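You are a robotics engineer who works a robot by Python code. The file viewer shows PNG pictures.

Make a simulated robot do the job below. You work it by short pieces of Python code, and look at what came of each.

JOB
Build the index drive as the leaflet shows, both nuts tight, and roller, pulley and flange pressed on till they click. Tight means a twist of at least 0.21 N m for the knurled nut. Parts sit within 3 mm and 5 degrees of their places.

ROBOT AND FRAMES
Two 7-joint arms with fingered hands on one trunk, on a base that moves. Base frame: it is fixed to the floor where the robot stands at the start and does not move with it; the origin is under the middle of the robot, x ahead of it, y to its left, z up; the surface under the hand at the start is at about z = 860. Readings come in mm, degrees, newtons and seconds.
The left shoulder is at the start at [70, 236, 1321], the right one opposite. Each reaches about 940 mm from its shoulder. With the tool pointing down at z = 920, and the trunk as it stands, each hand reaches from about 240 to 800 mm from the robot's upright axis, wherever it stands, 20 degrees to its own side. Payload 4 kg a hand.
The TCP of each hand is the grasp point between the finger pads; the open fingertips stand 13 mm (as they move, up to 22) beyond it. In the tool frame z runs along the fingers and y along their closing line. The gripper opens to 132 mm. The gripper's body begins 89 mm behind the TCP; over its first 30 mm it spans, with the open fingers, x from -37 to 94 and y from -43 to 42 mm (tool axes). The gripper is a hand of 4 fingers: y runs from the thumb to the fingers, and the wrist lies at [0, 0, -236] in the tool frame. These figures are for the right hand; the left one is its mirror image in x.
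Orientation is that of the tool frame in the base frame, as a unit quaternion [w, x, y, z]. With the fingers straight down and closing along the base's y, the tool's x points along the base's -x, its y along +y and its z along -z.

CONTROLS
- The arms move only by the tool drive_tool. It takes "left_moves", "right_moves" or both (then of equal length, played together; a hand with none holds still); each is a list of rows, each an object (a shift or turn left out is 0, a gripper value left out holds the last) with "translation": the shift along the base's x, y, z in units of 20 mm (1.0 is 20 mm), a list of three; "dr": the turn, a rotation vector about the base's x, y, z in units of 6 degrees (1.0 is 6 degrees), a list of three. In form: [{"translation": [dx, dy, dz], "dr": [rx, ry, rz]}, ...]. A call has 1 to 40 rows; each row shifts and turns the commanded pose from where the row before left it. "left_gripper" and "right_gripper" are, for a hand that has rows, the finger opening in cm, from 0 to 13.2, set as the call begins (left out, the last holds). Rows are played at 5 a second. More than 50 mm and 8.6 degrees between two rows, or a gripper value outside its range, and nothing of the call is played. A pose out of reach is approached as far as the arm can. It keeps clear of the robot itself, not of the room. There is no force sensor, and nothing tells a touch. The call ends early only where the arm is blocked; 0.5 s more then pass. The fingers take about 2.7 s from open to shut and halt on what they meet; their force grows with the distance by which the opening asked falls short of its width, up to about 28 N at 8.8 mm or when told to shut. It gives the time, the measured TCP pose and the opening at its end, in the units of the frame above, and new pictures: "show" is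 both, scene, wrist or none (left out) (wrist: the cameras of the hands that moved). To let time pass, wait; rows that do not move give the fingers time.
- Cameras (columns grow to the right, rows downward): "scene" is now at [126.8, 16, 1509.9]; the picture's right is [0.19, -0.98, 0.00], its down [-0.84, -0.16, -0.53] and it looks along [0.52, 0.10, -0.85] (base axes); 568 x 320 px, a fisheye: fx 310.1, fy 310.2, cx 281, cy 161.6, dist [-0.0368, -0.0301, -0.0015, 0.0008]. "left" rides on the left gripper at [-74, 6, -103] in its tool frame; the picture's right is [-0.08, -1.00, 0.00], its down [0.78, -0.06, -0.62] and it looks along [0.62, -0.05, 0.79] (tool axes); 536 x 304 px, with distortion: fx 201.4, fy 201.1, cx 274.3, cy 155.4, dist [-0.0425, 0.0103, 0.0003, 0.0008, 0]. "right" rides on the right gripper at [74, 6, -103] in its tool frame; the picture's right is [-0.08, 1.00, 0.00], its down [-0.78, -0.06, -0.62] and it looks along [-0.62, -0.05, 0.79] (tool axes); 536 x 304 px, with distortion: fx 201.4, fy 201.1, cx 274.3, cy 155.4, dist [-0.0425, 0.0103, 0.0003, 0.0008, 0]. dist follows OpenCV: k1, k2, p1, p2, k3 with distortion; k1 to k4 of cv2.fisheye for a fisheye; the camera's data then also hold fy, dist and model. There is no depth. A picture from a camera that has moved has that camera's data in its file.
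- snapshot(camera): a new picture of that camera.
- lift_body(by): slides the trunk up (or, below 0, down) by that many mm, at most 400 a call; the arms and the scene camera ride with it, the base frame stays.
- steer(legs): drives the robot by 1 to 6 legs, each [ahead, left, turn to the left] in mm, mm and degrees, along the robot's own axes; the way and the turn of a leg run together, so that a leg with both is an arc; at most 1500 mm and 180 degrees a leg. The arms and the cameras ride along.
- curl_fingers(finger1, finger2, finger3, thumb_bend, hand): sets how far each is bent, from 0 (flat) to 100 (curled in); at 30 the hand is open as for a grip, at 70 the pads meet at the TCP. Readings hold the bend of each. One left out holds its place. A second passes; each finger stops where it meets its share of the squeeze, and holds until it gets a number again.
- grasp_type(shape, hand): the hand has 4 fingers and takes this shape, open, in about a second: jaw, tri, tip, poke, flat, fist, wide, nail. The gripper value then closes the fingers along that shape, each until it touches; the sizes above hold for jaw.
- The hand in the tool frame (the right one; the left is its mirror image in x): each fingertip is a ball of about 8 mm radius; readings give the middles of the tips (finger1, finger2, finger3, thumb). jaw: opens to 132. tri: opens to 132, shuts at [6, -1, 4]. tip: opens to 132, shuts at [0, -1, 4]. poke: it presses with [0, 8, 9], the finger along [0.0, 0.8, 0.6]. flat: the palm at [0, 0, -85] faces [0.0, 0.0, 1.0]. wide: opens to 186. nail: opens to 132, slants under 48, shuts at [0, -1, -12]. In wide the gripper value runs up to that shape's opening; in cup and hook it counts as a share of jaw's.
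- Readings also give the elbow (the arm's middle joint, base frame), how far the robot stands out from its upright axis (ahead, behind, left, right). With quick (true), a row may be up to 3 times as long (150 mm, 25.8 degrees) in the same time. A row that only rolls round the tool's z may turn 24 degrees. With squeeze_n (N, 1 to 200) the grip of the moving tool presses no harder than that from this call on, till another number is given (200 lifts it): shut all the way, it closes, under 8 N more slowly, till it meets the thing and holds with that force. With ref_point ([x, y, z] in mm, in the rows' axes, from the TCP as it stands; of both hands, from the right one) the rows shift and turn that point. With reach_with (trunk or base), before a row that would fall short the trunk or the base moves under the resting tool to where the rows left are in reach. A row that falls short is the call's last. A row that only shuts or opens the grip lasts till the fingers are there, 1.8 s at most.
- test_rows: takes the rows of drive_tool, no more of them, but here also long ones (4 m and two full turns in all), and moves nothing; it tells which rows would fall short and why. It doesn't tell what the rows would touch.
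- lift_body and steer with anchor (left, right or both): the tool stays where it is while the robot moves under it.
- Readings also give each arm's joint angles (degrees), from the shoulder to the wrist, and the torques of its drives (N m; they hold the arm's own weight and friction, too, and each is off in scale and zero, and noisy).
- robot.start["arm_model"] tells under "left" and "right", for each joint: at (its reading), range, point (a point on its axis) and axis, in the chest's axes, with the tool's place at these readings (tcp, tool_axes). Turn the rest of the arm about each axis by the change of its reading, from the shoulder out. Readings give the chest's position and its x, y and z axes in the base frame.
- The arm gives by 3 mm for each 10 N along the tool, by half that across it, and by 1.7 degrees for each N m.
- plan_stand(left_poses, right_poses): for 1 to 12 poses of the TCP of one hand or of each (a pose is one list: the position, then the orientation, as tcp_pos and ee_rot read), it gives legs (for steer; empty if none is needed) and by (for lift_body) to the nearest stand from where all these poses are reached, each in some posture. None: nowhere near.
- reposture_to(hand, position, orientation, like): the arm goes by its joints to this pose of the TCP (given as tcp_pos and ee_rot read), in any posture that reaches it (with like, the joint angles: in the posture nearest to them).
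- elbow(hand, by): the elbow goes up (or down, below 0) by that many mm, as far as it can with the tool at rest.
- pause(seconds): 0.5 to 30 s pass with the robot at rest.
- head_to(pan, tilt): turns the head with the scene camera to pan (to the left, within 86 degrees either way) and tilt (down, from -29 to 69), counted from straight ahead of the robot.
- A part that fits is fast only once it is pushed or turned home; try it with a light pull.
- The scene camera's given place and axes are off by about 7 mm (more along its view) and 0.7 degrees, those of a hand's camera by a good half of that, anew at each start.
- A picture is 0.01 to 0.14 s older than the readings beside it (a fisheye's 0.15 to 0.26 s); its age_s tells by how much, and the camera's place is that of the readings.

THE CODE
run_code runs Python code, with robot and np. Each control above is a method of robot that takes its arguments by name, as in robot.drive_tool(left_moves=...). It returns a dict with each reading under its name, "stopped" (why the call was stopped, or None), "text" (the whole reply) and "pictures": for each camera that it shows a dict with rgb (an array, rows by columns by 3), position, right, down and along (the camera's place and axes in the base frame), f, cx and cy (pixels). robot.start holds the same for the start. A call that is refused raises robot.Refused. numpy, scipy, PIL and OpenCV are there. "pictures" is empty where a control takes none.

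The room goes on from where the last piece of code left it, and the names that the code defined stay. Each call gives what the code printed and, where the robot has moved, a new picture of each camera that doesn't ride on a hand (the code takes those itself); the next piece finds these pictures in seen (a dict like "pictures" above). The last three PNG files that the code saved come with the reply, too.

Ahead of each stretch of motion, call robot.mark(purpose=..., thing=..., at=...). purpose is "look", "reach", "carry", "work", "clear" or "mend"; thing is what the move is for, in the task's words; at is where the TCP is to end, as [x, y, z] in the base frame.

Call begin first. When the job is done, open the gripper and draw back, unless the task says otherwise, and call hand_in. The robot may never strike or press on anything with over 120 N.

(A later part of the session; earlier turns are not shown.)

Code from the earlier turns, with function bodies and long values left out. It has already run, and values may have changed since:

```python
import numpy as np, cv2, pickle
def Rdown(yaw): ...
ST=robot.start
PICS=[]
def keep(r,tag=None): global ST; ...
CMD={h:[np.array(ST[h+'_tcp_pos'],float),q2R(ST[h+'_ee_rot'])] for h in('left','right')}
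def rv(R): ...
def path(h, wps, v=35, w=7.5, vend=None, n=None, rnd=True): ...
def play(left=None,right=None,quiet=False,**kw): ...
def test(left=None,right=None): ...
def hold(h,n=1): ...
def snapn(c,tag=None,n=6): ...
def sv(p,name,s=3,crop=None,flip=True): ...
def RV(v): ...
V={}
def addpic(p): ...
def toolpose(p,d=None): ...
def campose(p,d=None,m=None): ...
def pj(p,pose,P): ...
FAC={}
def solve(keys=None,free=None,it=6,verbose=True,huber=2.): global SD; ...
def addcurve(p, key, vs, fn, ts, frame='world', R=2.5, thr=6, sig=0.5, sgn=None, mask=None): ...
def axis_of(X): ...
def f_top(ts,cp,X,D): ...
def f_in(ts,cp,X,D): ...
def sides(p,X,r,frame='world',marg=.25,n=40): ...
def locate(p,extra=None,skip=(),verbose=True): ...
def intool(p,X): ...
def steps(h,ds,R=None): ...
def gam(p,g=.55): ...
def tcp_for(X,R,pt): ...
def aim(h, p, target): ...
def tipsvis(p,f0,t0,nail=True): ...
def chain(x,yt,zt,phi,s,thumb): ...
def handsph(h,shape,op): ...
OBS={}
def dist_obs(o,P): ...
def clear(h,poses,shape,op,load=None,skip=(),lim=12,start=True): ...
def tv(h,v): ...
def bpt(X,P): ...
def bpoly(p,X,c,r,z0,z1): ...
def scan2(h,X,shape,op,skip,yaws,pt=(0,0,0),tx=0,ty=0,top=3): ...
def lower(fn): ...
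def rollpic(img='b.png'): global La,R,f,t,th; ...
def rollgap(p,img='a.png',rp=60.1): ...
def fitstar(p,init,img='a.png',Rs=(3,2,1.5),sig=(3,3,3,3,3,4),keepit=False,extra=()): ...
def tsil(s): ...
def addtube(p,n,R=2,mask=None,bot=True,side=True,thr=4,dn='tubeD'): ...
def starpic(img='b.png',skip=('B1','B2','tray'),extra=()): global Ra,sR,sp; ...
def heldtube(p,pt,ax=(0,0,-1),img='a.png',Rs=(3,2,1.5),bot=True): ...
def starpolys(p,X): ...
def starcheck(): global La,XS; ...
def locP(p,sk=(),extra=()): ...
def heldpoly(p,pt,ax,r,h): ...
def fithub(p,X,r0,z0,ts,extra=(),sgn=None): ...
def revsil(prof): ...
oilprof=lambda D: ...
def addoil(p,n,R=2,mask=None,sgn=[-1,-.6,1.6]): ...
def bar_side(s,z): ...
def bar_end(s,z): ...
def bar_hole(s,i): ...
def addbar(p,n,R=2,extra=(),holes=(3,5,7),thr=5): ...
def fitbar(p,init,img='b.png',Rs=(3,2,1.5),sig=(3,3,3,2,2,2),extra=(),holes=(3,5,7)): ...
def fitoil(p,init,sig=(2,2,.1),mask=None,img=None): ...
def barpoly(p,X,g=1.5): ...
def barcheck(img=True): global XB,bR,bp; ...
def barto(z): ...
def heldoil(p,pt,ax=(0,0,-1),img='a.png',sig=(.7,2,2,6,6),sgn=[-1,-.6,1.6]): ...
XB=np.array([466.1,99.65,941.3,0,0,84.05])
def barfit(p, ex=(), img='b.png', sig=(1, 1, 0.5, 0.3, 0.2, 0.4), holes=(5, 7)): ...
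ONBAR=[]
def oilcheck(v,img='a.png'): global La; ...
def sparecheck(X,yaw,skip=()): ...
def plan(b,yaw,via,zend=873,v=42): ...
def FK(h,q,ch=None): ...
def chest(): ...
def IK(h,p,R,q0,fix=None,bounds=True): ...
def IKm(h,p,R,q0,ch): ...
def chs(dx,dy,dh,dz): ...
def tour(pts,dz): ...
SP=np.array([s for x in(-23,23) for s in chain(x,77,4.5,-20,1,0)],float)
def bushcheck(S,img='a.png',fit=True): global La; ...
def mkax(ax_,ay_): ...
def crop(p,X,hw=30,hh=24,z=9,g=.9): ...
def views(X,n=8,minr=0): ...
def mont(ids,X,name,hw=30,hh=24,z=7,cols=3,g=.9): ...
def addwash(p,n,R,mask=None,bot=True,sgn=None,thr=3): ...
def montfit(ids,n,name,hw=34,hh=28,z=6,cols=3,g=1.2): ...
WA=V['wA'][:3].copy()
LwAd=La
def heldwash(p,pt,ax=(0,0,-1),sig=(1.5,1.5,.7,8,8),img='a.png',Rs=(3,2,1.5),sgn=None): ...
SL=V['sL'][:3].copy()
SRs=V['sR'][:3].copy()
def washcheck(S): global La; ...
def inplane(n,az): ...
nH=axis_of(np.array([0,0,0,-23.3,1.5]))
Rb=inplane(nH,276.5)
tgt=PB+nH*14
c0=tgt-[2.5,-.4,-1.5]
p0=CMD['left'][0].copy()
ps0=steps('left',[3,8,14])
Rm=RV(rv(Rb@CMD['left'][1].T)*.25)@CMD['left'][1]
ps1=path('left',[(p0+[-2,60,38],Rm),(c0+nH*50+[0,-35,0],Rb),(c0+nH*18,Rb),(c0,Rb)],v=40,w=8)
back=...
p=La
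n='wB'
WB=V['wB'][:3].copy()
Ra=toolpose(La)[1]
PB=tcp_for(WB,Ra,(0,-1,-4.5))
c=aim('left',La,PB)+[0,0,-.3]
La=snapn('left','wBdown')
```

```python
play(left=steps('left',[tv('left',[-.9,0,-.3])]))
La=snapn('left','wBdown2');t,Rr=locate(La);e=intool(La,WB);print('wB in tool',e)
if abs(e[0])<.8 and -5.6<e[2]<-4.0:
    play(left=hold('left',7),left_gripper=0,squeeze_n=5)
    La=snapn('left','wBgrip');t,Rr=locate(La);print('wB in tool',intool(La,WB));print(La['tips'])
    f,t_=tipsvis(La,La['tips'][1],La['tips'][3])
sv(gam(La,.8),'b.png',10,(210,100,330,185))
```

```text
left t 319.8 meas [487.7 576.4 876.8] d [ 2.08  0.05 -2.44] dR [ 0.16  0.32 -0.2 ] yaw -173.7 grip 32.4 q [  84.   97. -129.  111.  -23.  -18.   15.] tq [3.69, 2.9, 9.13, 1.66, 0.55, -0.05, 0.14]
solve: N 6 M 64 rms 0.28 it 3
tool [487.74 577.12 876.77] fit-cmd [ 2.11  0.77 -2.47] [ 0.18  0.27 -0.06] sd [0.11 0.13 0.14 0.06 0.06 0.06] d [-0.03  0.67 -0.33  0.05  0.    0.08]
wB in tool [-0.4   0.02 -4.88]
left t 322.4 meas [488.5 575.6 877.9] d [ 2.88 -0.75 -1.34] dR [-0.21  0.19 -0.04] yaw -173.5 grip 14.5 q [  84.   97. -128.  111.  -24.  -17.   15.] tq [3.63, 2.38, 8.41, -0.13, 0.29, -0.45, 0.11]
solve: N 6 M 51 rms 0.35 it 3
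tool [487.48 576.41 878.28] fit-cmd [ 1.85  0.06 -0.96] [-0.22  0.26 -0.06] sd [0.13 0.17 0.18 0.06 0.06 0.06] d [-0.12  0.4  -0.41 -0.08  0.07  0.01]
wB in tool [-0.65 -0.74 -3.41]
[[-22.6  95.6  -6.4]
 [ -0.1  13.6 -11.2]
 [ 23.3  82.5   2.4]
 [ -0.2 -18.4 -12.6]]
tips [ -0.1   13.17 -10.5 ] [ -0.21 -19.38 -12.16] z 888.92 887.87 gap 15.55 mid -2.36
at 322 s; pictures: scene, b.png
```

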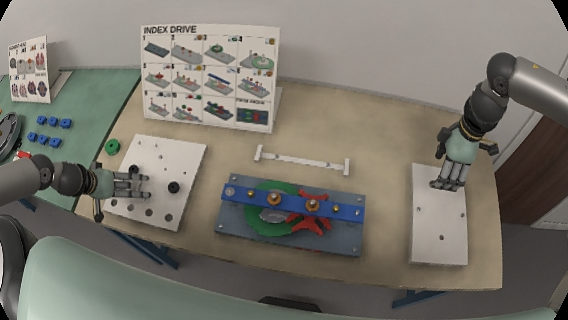

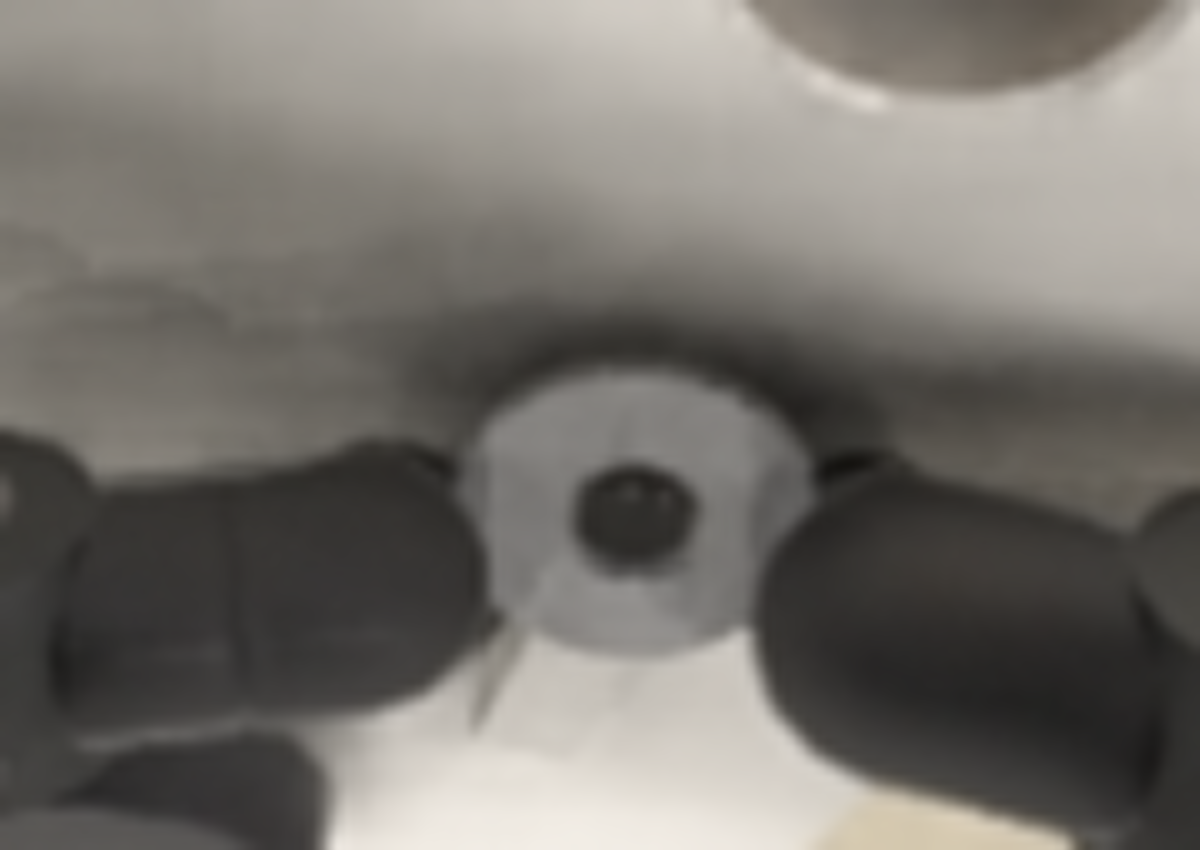

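```python
robot.mark(purpose='carry',thing='second washer',at=[451.4,-44.5,958.]);OBS.pop('washB',None)
up=(nH+[0,0,1])/np.linalg.norm(nH+[0,0,1])
play(left=steps('left',[up*d for d in(2,5,8,8,8)]))
La=snapn('left','wBlift');addpic(La);pt,ax=heldwash(La,(0,-2.8,-3.6),img='b.png')
if 12<ST['left_grip_width']<17 and np.linalg.norm(pt-[0,-2.8,-3.5])<1.8 and abs(ax[0])<.15:
    PT=np.array([pt[0],pt[1],-3.5]);AX=np.array([0,0,-1.]);R=Rdown(84)
    tgt=tcp_for(SRs+[0,0,1.6+6],R,PT);c0=tgt-[1.9,-.5,-1.8]
    Rm=RV(rv(R@Rb.T)*.3)@Rb
    ps=path('left',[([482,480,955],Rm),([490,290,1000],Rdown(115)),([475,60,998],R),([c0[0],c0[1]+14,985],R),(c0+[0,0,8],R),(c0,R)],v=32,w=6.5)
    c=clear('left',ps,'nail',15,load=SP,skip=('tray',));print(len(ps))
    if c>5 and test(left=ps):
        play(left=ps)
        e=washcheck(SRs)
```

```text
left t 323.8 meas [482.3 577.8 908.2] d [ 2.93  1.07 -1.4 ] dR [ 0.16  0.1  -0.08] yaw -173.6 grip 14.5 q [  79.  102. -118.  116.  -30.  -17.   16.] tq [3.54, 3.38, 9.44, 1.16, 0.57, -0.07, 0.16]
tips [ -0.11  13.31 -10.54] [ -0.2  -19.34 -12.06] z 918.9 917.97 gap 15.65 mid -2.27
solve: N 5 M 33 rms 0.61 it 5
washer top in tool [-0.02 -2.96 -3.29] axis tool deg [1.56 1.37] | world [479.63 580.13 911.14 -21.42   0.02] sd [0.85 0.15 0.52 1.11 1.73]
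clearance {'studR': (np.float64(10.0), 25, [0.0, -18.0, -12.0])}
25
every row is in reach
left t 330.0 meas [449.7 -45.  958.4] d [ 3.11 -1.29 -2.17] dR [0.09 0.08 0.16] yaw 84.2 grip 14.4 q [  93.   -8. -112.   94.  -67.    2.   11.] tq [15.61, 0.53, 11.26, -1.15, -0.18, -0.02, 0.11]
solve: N 6 M 20 rms 0.33 it 3
tool [448.65 -44.41 959.05] fit-cmd [ 2.06 -0.7  -1.53] [0.05 0.08 0.2 ] sd [0.26 0.29 0.38 0.09 0.08 0.08] d [-0.43  0.32  0.07  0.01  0.03  0.04]
solve: N 6 M 26 rms 0.29 it 3
bar world [466.11  99.65 940.96  -0.02  -0.14  84.  ] sd [0.27 0.99 0.36 0.3  0.17 0.13] | in tool [-145.07   -2.85   18.19] axis [0.11 0.09] dir -179.8
stud in tool [-0.19 -2.78  4.37]
tips [ -0.11  13.2  -10.5 ] [ -0.21 -19.22 -12.02] z 969.57 971.04 gap 15.42 mid -2.27
solve: N 5 M 33 rms 0.46 it 5
washer top in tool [-0.08 -3.14 -3.44] axis tool deg [1.28 0.75] | world [451.79 -44.65 962.49  -0.79  -1.25] sd [0.13 0.46 0.63 1.79 1.  ]
stud top px [272.62 144.41] offset [-0.11  0.36  7.81]
at 330 s; pictures: scene, b.png, a.png
```

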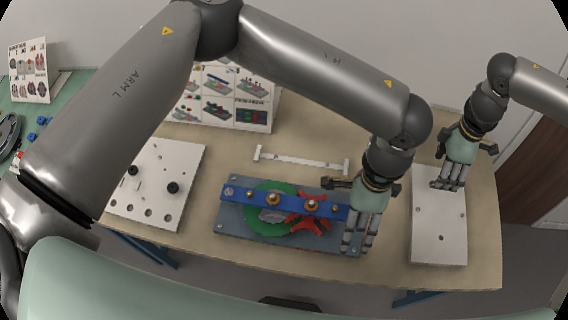

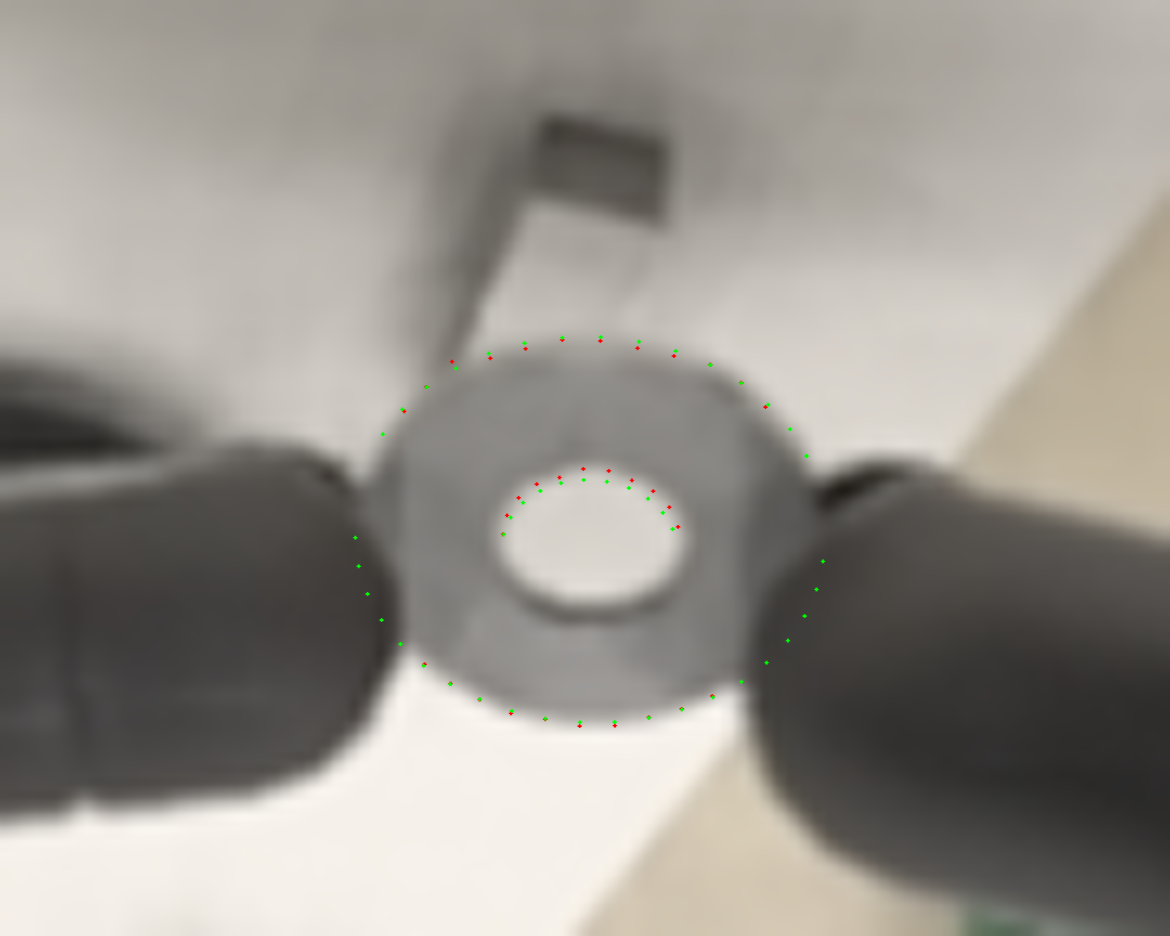

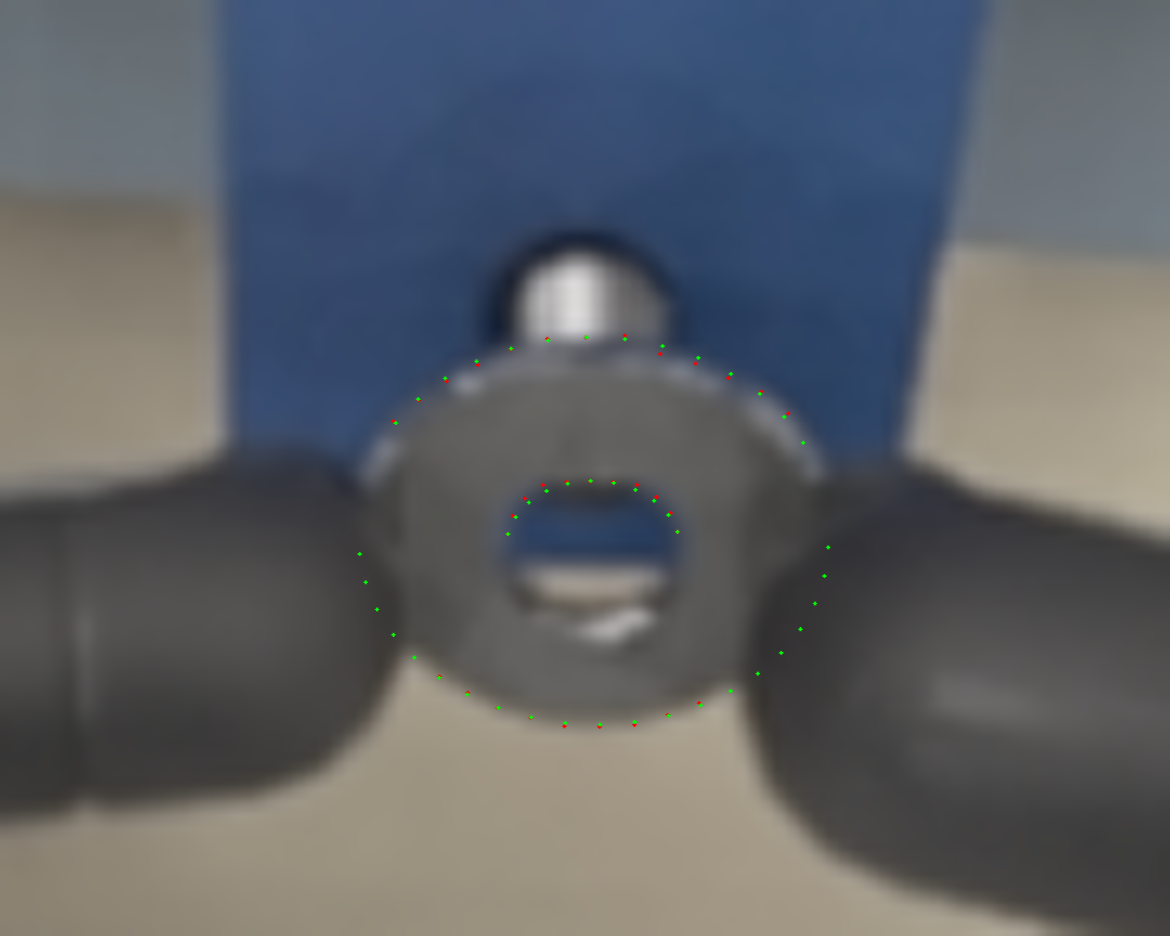

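```python
play(left=steps('left',[[-.2,.1,-2.7],[0,.1,-2]]))
e=washcheck(SRs)
```

```text
left t 330.8 meas [449.4 -43.  953.4] d [ 3.01  0.51 -2.47] dR [0.17 0.15 0.16] yaw 84.2 grip 13.6 q [  93.   -8. -112.   93.  -67.    1.   11.] tq [15.43, 1.21, 11.2, -1.21, -0.07, -0.08, 0.12]
solve: N 6 M 17 rms 0.27 it 3
tool [448.39 -44.06 953.42] fit-cmd [ 2.   -0.55 -2.45] [0.08 0.13 0.16] sd [0.39 0.39 0.57 0.09 0.08 0.08] d [-0.58 -0.74  0.23 -0.02  0.02 -0.01]
solve: N 6 M 24 rms 0.34 it 3
bar world [466.08  99.65 940.96  -0.02  -0.14  84.03] sd [0.28 0.99 0.35 0.3  0.17 0.14] | in tool [-144.76   -3.01   12.62] axis [0.07 0.15] dir -179.88
stud in tool [ 0.12 -3.07 -1.26]
tips [ -0.12  13.35 -10.05] [ -0.21 -19.03 -12.25] z 963.51 965.62 gap 15.38 mid -2.10
solve: N 5 M 32 rms 0.72 it 6
washer top in tool [ 0.11 -2.78 -3.13] axis tool deg [1.47 1.78] | world [451.15 -44.46 956.54  -1.79  -1.36] sd [0.14 0.46 0.64 1.79 1.03]
stud top px [273.01 150.01] offset [ 0.   -0.29  1.86]
at 331 s; pictures: scene, a.png
```

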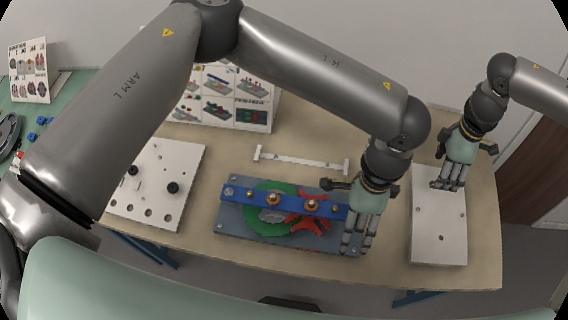

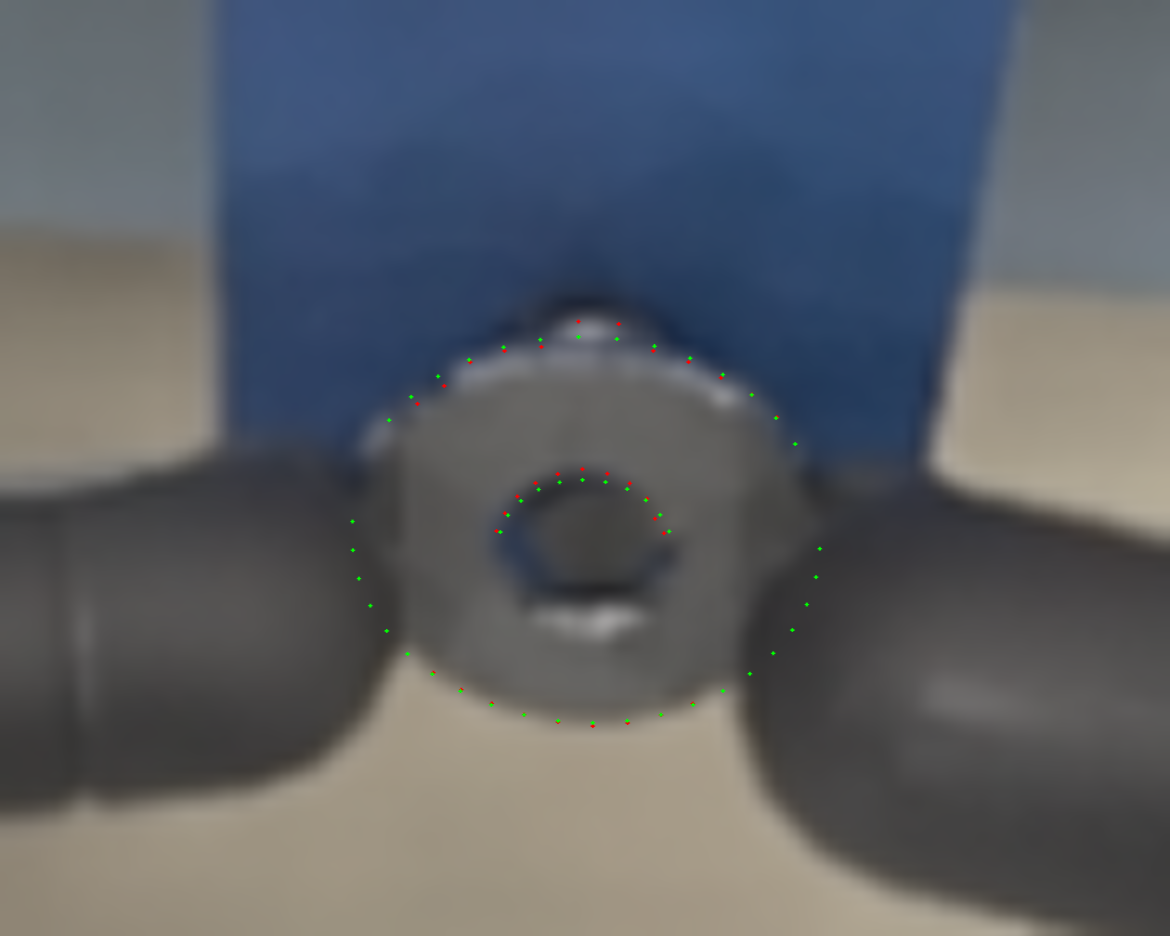

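```python
play(left=steps('left',[[.3,0,-1],-2,-2,-1.5]))
e=washcheck(SRs)
```

```text
left t 331.9 meas [449.3 -43.9 946.8] d [ 2.61 -0.39 -2.57] dR [0.17 0.15 0.16] yaw 84.2 grip 13.5 q [  92.   -8. -113.   93.  -67.    1.   10.] tq [15.13, 0.38, 9.57, -0.53, -0.53, 0.2, 0.15]
solve: N 6 M 13 rms 0.25 it 2
tool [449.09 -44.33 947.02] fit-cmd [ 2.4  -0.82 -2.36] [0.08 0.12 0.2 ] sd [0.39 0.4  0.57 0.09 0.09 0.08] d [-0.05 -0.3   0.17 -0.01 -0.   -0.01]
solve: N 6 M 23 rms 0.32 it 3
bar world [465.99  99.67 940.92  -0.03  -0.15  84.09] sd [0.28 0.99 0.34 0.3  0.17 0.14] | in tool [-144.96   -2.27    6.27] axis [0.09 0.13] dir -179.89
stud in tool [-0.08 -2.33 -7.66]
tips [ -0.11  13.29 -10.05] [ -0.2  -18.82 -12.42] z 957.09 959.4 gap 15.11 mid -2.02
solve: N 5 M 33 rms 0.66 it 6
washer top in tool [ 0.35 -2.46 -3.67] axis tool deg [1.82 2.54] | world [451.51 -44.94 950.68  -2.6   -1.64] sd [0.14 0.47 0.64 1.72 0.97]
stud top px [271.79 156.02] offset [-0.43  0.13 -3.99]
at 332 s; pictures: scene, a.png
```

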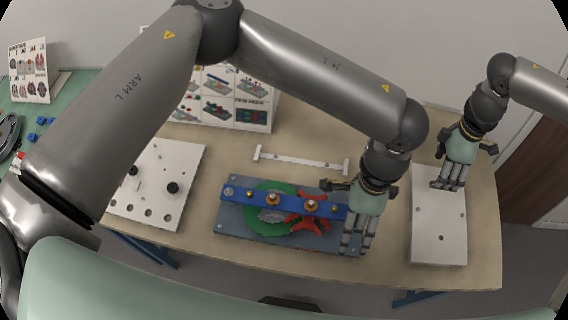

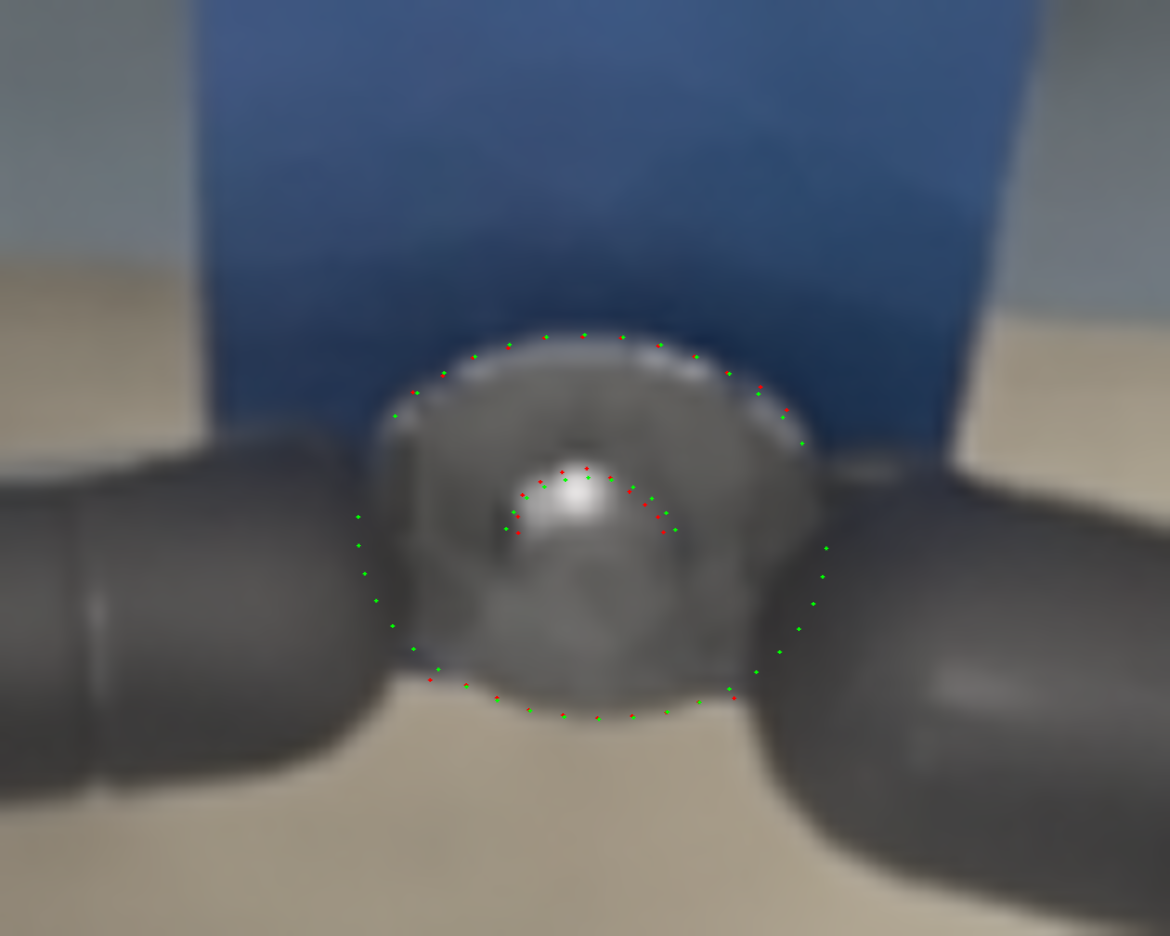

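```python
play(left=steps('left',[[-.4,.3,-.8],-1.8,-1.8,-1.6,-1.0]))
robot.mark(purpose='clear',thing='second washer',at=[449.,-44.,985.])
play(left=hold('left',3),left_gripper=4.0)
La=snapn('left');addpic(La);X=barfit(La,[heldpoly(La,PT,AX,12,2)],img=None);sv(gam(La,.7),'a.png',10,(215,105,330,185))
ONBAR.append(lambda p:bpoly(p,XB,[-145,0],12,0,2))
for n in('nutA','nutB2'):
    print(n);[print('  ',v) for v in views(V[n],8)]
vis=[p for p in PICS if p['cam']=='left' and 'd%d'%p['id'] in V]
```

```text
left t 333.2 meas [448.9 -44.2 939.8] d [ 2.61 -0.99 -2.57] dR [0.09 0.08 0.16] yaw 84.2 grip 13.2 q [  91.   -8. -114.   92.  -66.    0.   10.] tq [14.39, -0.21, 9.23, 0.42, -0.55, 0.44, 0.15]
left t 335.0 meas [448.6 -42.9 940.3] d [ 2.31  0.31 -2.07] dR [0.17 0.15 0.16] yaw 84.2 grip 39.6 q [  91.   -8. -114.   92.  -66.    0.   10.] tq [15.72, 0.06, 10.73, -0.98, -0.12, 0.0, 0.13]
solve: N 6 M 15 rms 0.33 it 2
tool [447.61 -43.35 940.84] fit-cmd [ 1.32 -0.13 -1.53] [0.07 0.1  0.22] sd [0.39 0.4  0.56 0.09 0.09 0.08] d [-0.11 -0.19  0.08 -0.    0.01  0.01]
solve: N 6 M 33 rms 0.41 it 3
bar world [465.7   99.2  941.25  -0.02  -0.09  84.06] sd [0.21 0.35 0.33 0.29 0.16 0.11] | in tool [-143.64   -3.64   -0.28] axis [0.04 0.11] dir -179.84
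nutA
   (102, 61, None, [174.0, 91.0])
   (102, 62, None, [177.0, 90.0])
   (104, 57, 'rollDown', [174.0, 91.0])
   (104, 58, None, [174.0, 91.0])
   (115, 63, None, [181.0, 81.0])
   (121, 47, 'rollHover', [188.0, 80.0])
   (121, 100, None, [471.0, 71.0])
   (138, 99, None, [439.0, 58.0])
nutB2
   (98, 113, None, [194.0, 90.0])
   (99, 137, None, [158.0, 58.0])
   (119, 111, None, [210.0, 74.0])
   (120, 136, None, [180.0, 42.0])
   (124, 138, None, [186.0, 44.0])
   (125, 115, None, [210.0, 71.0])
   (145, 40, 'b3grip', [431.0, 172.0])
   (146, 39, 'b3down', [430.0, 170.0])
at 335 s; pictures: scene, a.png
```

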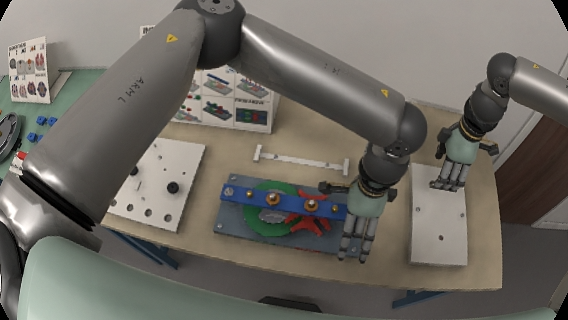

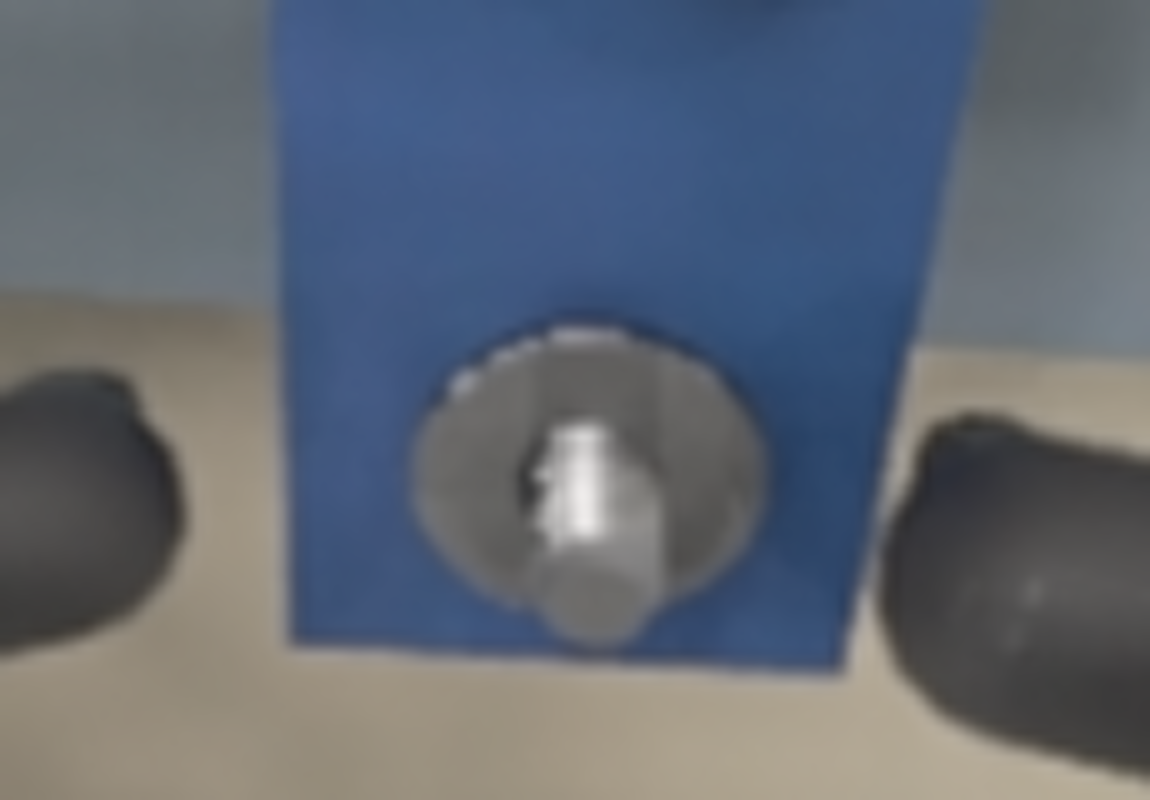

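```python
for n in('nutA','nutB2'):
    print(n,[(v[0],v[1]) for v in views(V[n],40)])
mont([57,100,166,145,154,172],V['nutA']-[0,0,7],'a.png',hw=44,hh=38,z=5,g=.45)
mont([113,137,40,145,154,173],V['nutB2']-[0,0,7],'b.png',hw=44,hh=38,z=5,g=.45)
p=PICS[172];im=np.rot90(gam(p,1.)[185:300,150:270] if not isinstance(gam(p,1.),dict) else gam(p,1.)['rgb'][185:300,150:270],2);sv(im,'c.png',9)
```

```text
nutA [(92, 165), (93, 164), (102, 61), (102, 62), (102, 163), (104, 57), (104, 58), (115, 63), (118, 166), (121, 47), (121, 100), (138, 99), (138, 101), (139, 137), (155, 136), (159, 138), (160, 78), (160, 80), (171, 146), (171, 173), (172, 174), (173, 175), (178, 145), (181, 94), (184, 76), (184, 172), (188, 83), (190, 176), (191, 147), (199, 155), (203, 93), (207, 95), (208, 154), (215, 156), (225, 12), (234, 14), (258, 19), (259, 20), (265, 22), (265, 24)]
nutB2 [(98, 113), (99, 137), (119, 111), (120, 136), (124, 138), (125, 115), (145, 40), (146, 39), (151, 100), (157, 38), (164, 41), (164, 99), (165, 101), (169, 25), (169, 27), (169, 28), (170, 29), (186, 19), (186, 20), (187, 31), (187, 32), (187, 33), (195, 14), (195, 22), (195, 24), (202, 61), (202, 62), (203, 57), (203, 58), (206, 16), (209, 63), (210, 21), (214, 47), (216, 172), (222, 176), (227, 146), (232, 145), (243, 147), (251, 78), (251, 80)]
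at 335 s; pictures: a.png, b.png, c.png
```

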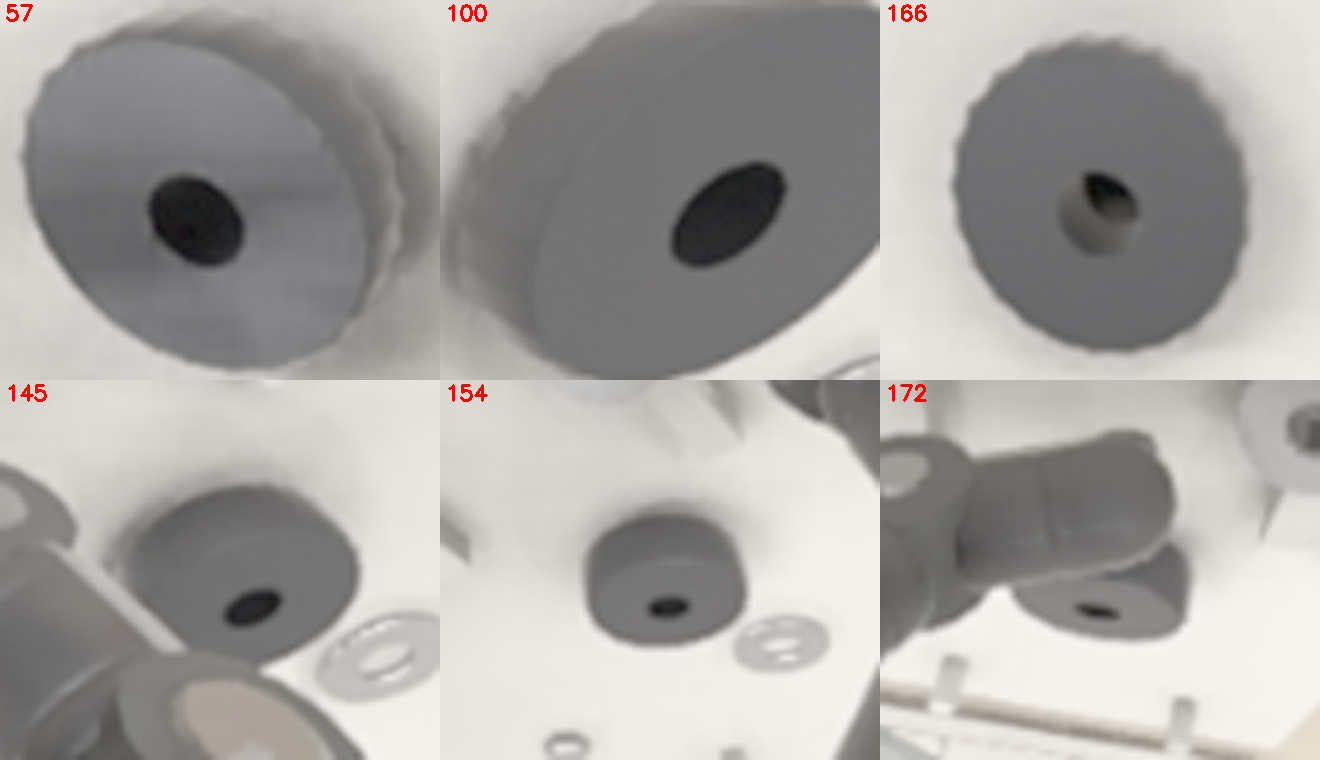

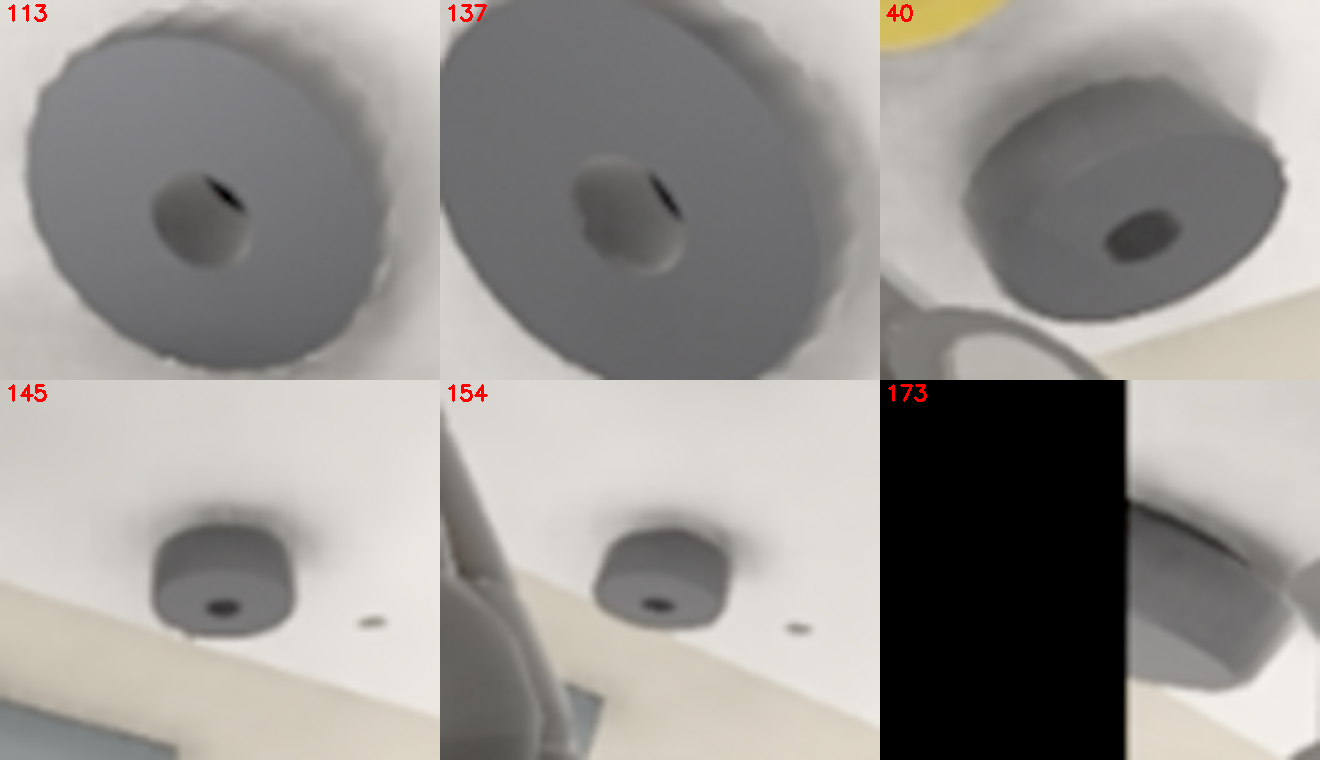

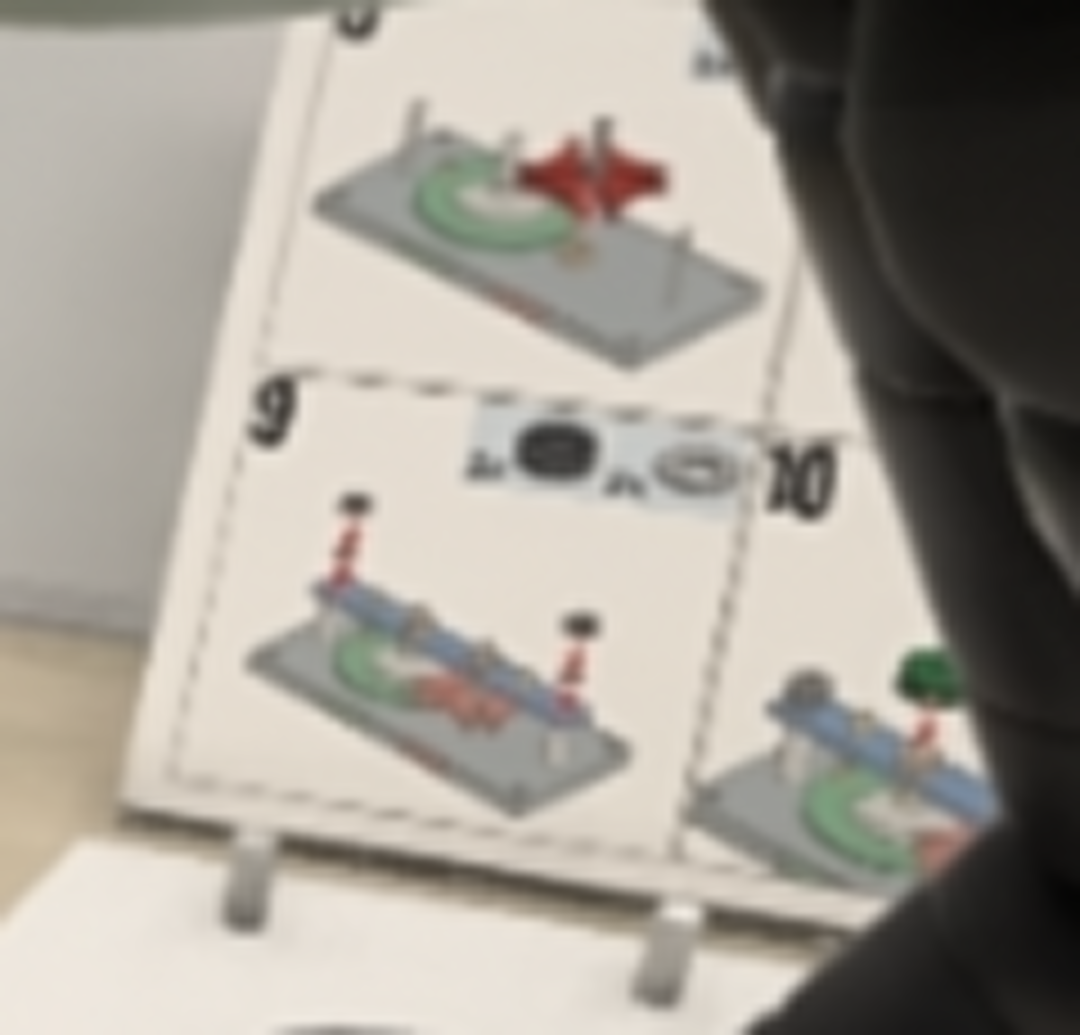

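```python
NB=V['nutB2'][:3].copy();NA=V['nutA'][:3].copy()
scan2('left',[*NB[:2],890.5],'tip',44,('tray','table','nutB'),[110,125,140])
scan2('left',[*NA[:2],890.5],'tip',44,('tray','table','nutA'),[140,160,180,200,220])
def sweep(S,z,yaws,op,skip):
    Ssp=np.array([s for x in(-23,23) for yt,zt,ph in((101,-11,-48),(95,-5,-40),(88,-1,-30),(77,4.5,-20)) for s in chain(x,yt,zt,ph,1,0)],float)
    H=np.vstack([handsph('left','tip',op),Ssp]);o=[]
    for y in yaws:
        P=np.array([S[0],S[1],z])+H[:,:3]@Rdown(y).T;d=min((round((dist_obs(ob,P)-H[:,3]).min(),1),n) for n,ob in OBS.items() if n not in skip);o.append('%d:%.0f%s'%(y,d[0],d[1]))
    print(' '.join(o))
sweep(SL,957.5,range(-80,270,10),40,('studL','tubeL','bar'))
sweep(SRs,957.5,range(-100,250,10),40,('studR','tubeR','bar'))
print(PICS[33]['tips'],PICS[34]['tips'])
for p in PICS:
    if p['cam']=='left' and 'tips' in p and p['tips'][1][2]>0 and p['id']<30: print(p['id'],p['tag'],p['grip'],p['tips'].tolist())
```

```text
110 [('66.4', 'plate', [23.0, 101.0, -11.0]), ('68.4', 'tb2', [0.0, -42.0, -25.0]), ('75.4', 'pbFL', [23.0, 101.0, -11.0])]
125 [('48.8', 'plate', [23.0, 101.0, -11.0]), ('57.6', 'pbFL', [23.0, 101.0, -11.0]), ('65.9', 'tb2', [0.0, -42.0, -25.0])]
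140 [('37.1', 'plate', [23.0, 101.0, -11.0]), ('45.8', 'bar', [23.0, 101.0, -11.0]), ('53.7', 'pbFL', [23.0, 101.0, -11.0])]
140 [('1.2', 'rail1', [0.0, 30.0, 5.0]), ('13.9', 'tb1', [-23.0, 101.0, -11.0]), ('25.6', 'nutB', [23.0, 101.0, -11.0])]
160 [('8.2', 'rail1', [0.0, 30.0, 5.0]), ('21.8', 'rail2', [0.0, -32.0, 4.0]), ('23.2', 'nutB', [23.0, 101.0, -11.0])]
180 [('11.1', 'rail2', [0.0, -32.0, 4.0]), ('18.2', 'rail1', [0.0, 30.0, 5.0]), ('19.9', 'nutB', [-23.0, 101.0, -11.0])]
200 [('1.3', 'rail2', [0.0, -32.0, 4.0]), ('18.5', 'tb2', [23.0, 101.0, -11.0]), ('28.2', 'rail1', [0.0, 30.0, 5.0])]
220 [('-3.8', 'rail2', [0.0, -32.0, 4.0]), ('12.2', 'pegB', [23.0, 101.0, -11.0]), ('21.6', 'tb2', [-23.0, 101.0, -11.0])]
-80:34oilL -70:29oilL -60:24oilL -50:18oilL -40:13oilL -30:8oilL -20:4oilL -10:2oilL 0:2oilL 10:5oilL 20:9oilL 30:14oilL 40:20oilL 50:25oilL 60:30oilL 70:35oilL 80:40oilL 90:39oilL 100:35oilL 110:30oilL 120:25oilL 130:20oilL 140:12bushL 150:1bushL 160:-10gshaft 170:1oilL 180:-2gshaft 190:-8gshaft 200:3bushL 210:15bushL 220:21oilL 230:26oilL 240:31oilL 250:36oilL 260:40oilL
-100:40oilR -90:40oilR -80:35oilR -70:30oilR -60:26oilR -50:20oilR -40:12bushR -30:1bushR -20:-10rshaft -10:1oilR 0:-1rshaft 10:-8rshaft 20:3bushR 30:14bushR 40:21oilR 50:26oilR 60:31oilR 70:36oilR 80:40oilR 90:39oilR 100:34oilR 110:29oilR 120:24oilR 130:19oilR 140:13oilR 150:8oilR 160:4oilR 170:2oilR 180:2oilR 190:5oilR 200:9oilR 210:14oilR 220:19oilR 230:25oilR 240:30oilR
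[[-23.8  89.7  -3.2]
 [  0.7  18.4 -11. ]
 [ 23.2  90.8  -1.5]
 [ -0.1 -22.8 -12.1]] [[-23.2  87.3  -0.5]
 [  0.7  18.4 -11. ]
 [ 22.8  89.4  -2.5]
 [ -0.1 -22.8 -12.1]]
12 tray1 131.7 [[-22.8, 74.9, 5.3], [0.4, 74.1, 4.7], [22.9, 73.6, 4.3], [0.5, -75.8, 3.6]]
14 tray2 89.4 [[-24.0, 53.1, 5.8], [-0.1, 53.9, 5.6], [23.0, 52.5, 5.9], [-0.4, -55.2, 3.9]]
16 b4hover 44.6 [[-23.2, 99.3, -9.0], [-0.2, 29.4, 5.1], [22.2, 98.6, -8.8], [0.5, -31.5, 2.8]]
19 b4down 39.9 [[-23.0, 103.4, -12.2], [-0.2, 27.3, 4.3], [23.4, 102.1, -11.2], [0.0, -28.8, 3.7]]
20 b4grip 31.2 [[-23.0, 103.4, -12.2], [-0.4, 22.6, 4.7], [23.4, 102.1, -11.2], [-0.8, -25.9, 3.4]]
21 b4lift 8.7 [[-22.9, 101.2, -10.6], [0.6, 9.7, 4.7], [22.5, 101.2, -11.0], [0.2, -13.8, 3.6]]
at 335 s; pictures: none, as the robot has not moved
```

```python
p0=CMD['left'][0].copy()
play(left=path('left',[(p0+[0,0,28],None),(p0+[6,40,58],None)],n=5),quiet=True)
R=Rdown(135);tgt=tcp_for([*NB[:2],908.],R,(0,-.7,0));c0=tgt-[2.5,-.3,-1.8]
robot.mark(purpose='reach',thing='first knurled nut',at=tgt.round(1).tolist())
r=robot.grasp_type(shape='tip',hand='left');keep(r)
ps=path('left',[([480,200,1002],Rdown(110)),([495,340,990],R),([c0[0],c0[1]-5,940],R),(c0,R)],v=42)
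c=clear('left',ps,'tip',90,skip=('nutB',));print(len(ps))
if c>8 and test(left=ps):
    play(left=ps,left_gripper=4.2)
    La=snapn('left','nBhover');t,Rr=locate(La);print('nut in tool',intool(La,NB));print(La['tips'])
    sv(gam(La,.7),'a.png',2.5)
```

```text
clearance all > 12
13
every row is in reach
left t 341.0 meas [501.7 407.9 906.9] d [ 1.5  -0.58 -2.9 ] dR [ 0.19  0.17 -0.03] yaw 135.0 grip 41.4 q [  92.   65. -122.  114.  -62.  -11.    7.] tq [11.05, -1.27, 9.71, 1.04, -0.19, -0.05, 0.15]
solve: N 6 M 115 rms 0.35 it 3
tool [501.78 408.7  907.9 ] fit-cmd [ 1.58  0.22 -1.9 ] [0.13 0.05 0.03] sd [0.07 0.08 0.09 0.04 0.04 0.03] d [-0.29  0.43  0.21 -0.02 -0.04  0.  ]
nut in tool [ 1.06 -0.96 18.07]
[[-22.4 102.7 -11.3]
 [ -0.2  29.4   4.5]
 [ 23.2 103.  -13.7]
 [ -0.2 -31.6   4.5]]
at 341 s; pictures: scene, a.png
```

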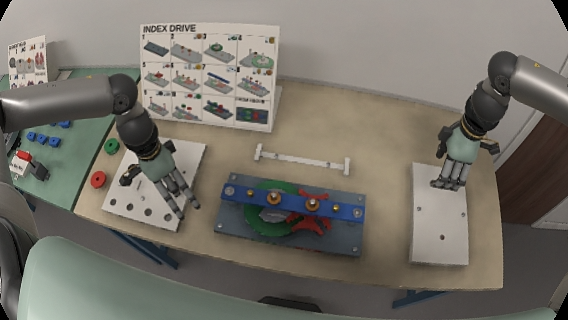

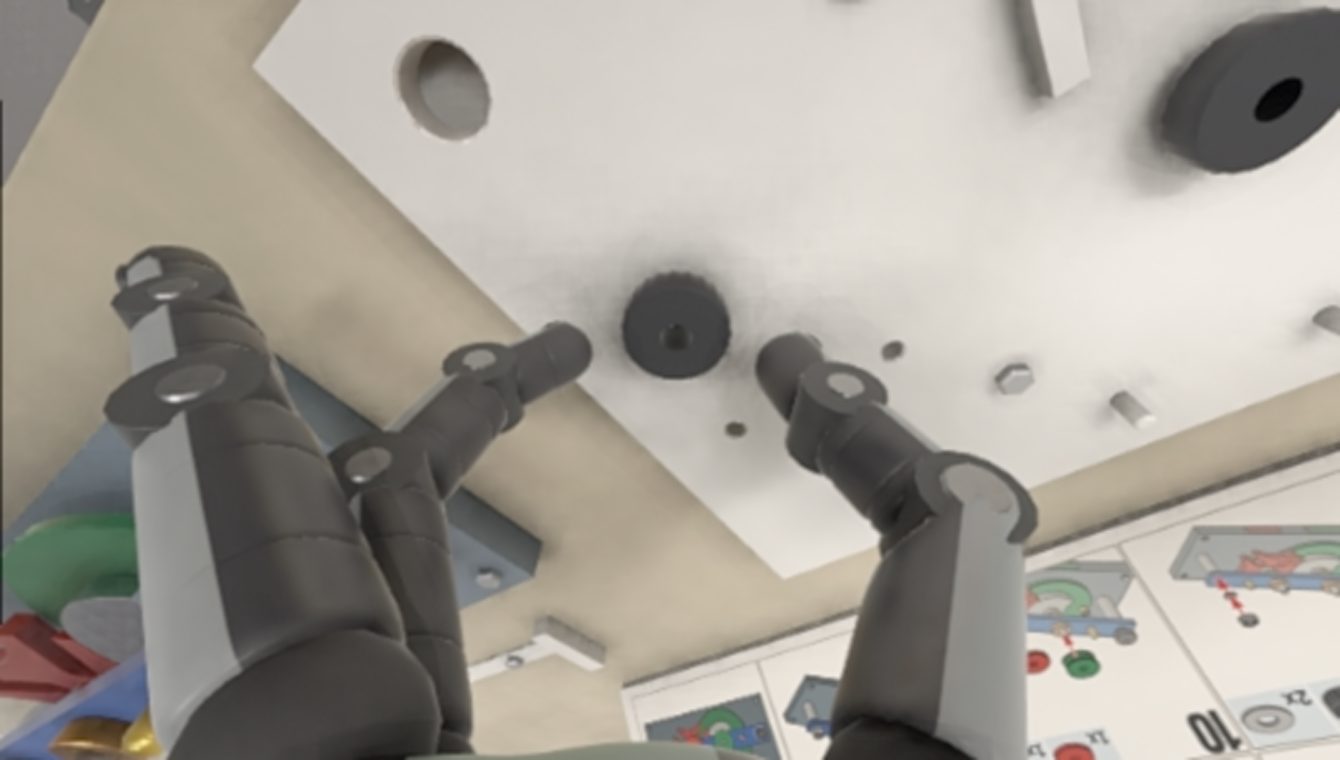

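```python
tgt=tcp_for([*NB[:2],890.1],R,(-.1,-.6,0));c=aim('left',La,tgt)+[-.3,0,0]
play(left=path('left',[(c+[0,0,7],R),(c,R)],n=4))
La=snapn('left','nBdown');t,Rr=locate(La);print('nut in tool',intool(La,NB));print(La['tips'])
f,t_=tipsvis(La,La['tips'][1],La['tips'][3],nail=False);sv(gam(La,.6),'b.png',9,(205,85,335,185));LnB=La
```

```text
left t 342.2 meas [502.5 407.6 891.2] d [ 1.55 -0.36 -0.8 ] dR [ 0.19  0.17 -0.03] yaw 135.0 grip 41.4 q [  90.   63. -123.  112.  -59.  -12.    6.] tq [11.62, -0.73, 9.64, 0.82, -0.08, 0.01, 0.15]
solve: N 6 M 83 rms 0.36 it 4
tool [501.88 407.83 890.56] fit-cmd [ 0.92 -0.13 -1.44] [0.23 0.13 0.02] sd [0.08 0.09 0.11 0.06 0.05 0.05] d [-0.17  0.52 -0.55  0.01  0.02  0.01]
nut in tool [ 0.34 -1.52  0.73]
[[-22.4 102.7 -11.3]
 [ -0.2  29.4   4.5]
 [ 23.2 103.  -13.7]
 [ -0.2 -31.6   4.5]]
tips [-0.21 28.6   5.37] [ -0.2  -31.81   4.61] z 885.16 885.99 gap 43.41 mid -0.86
at 342 s; pictures: scene, b.png
```

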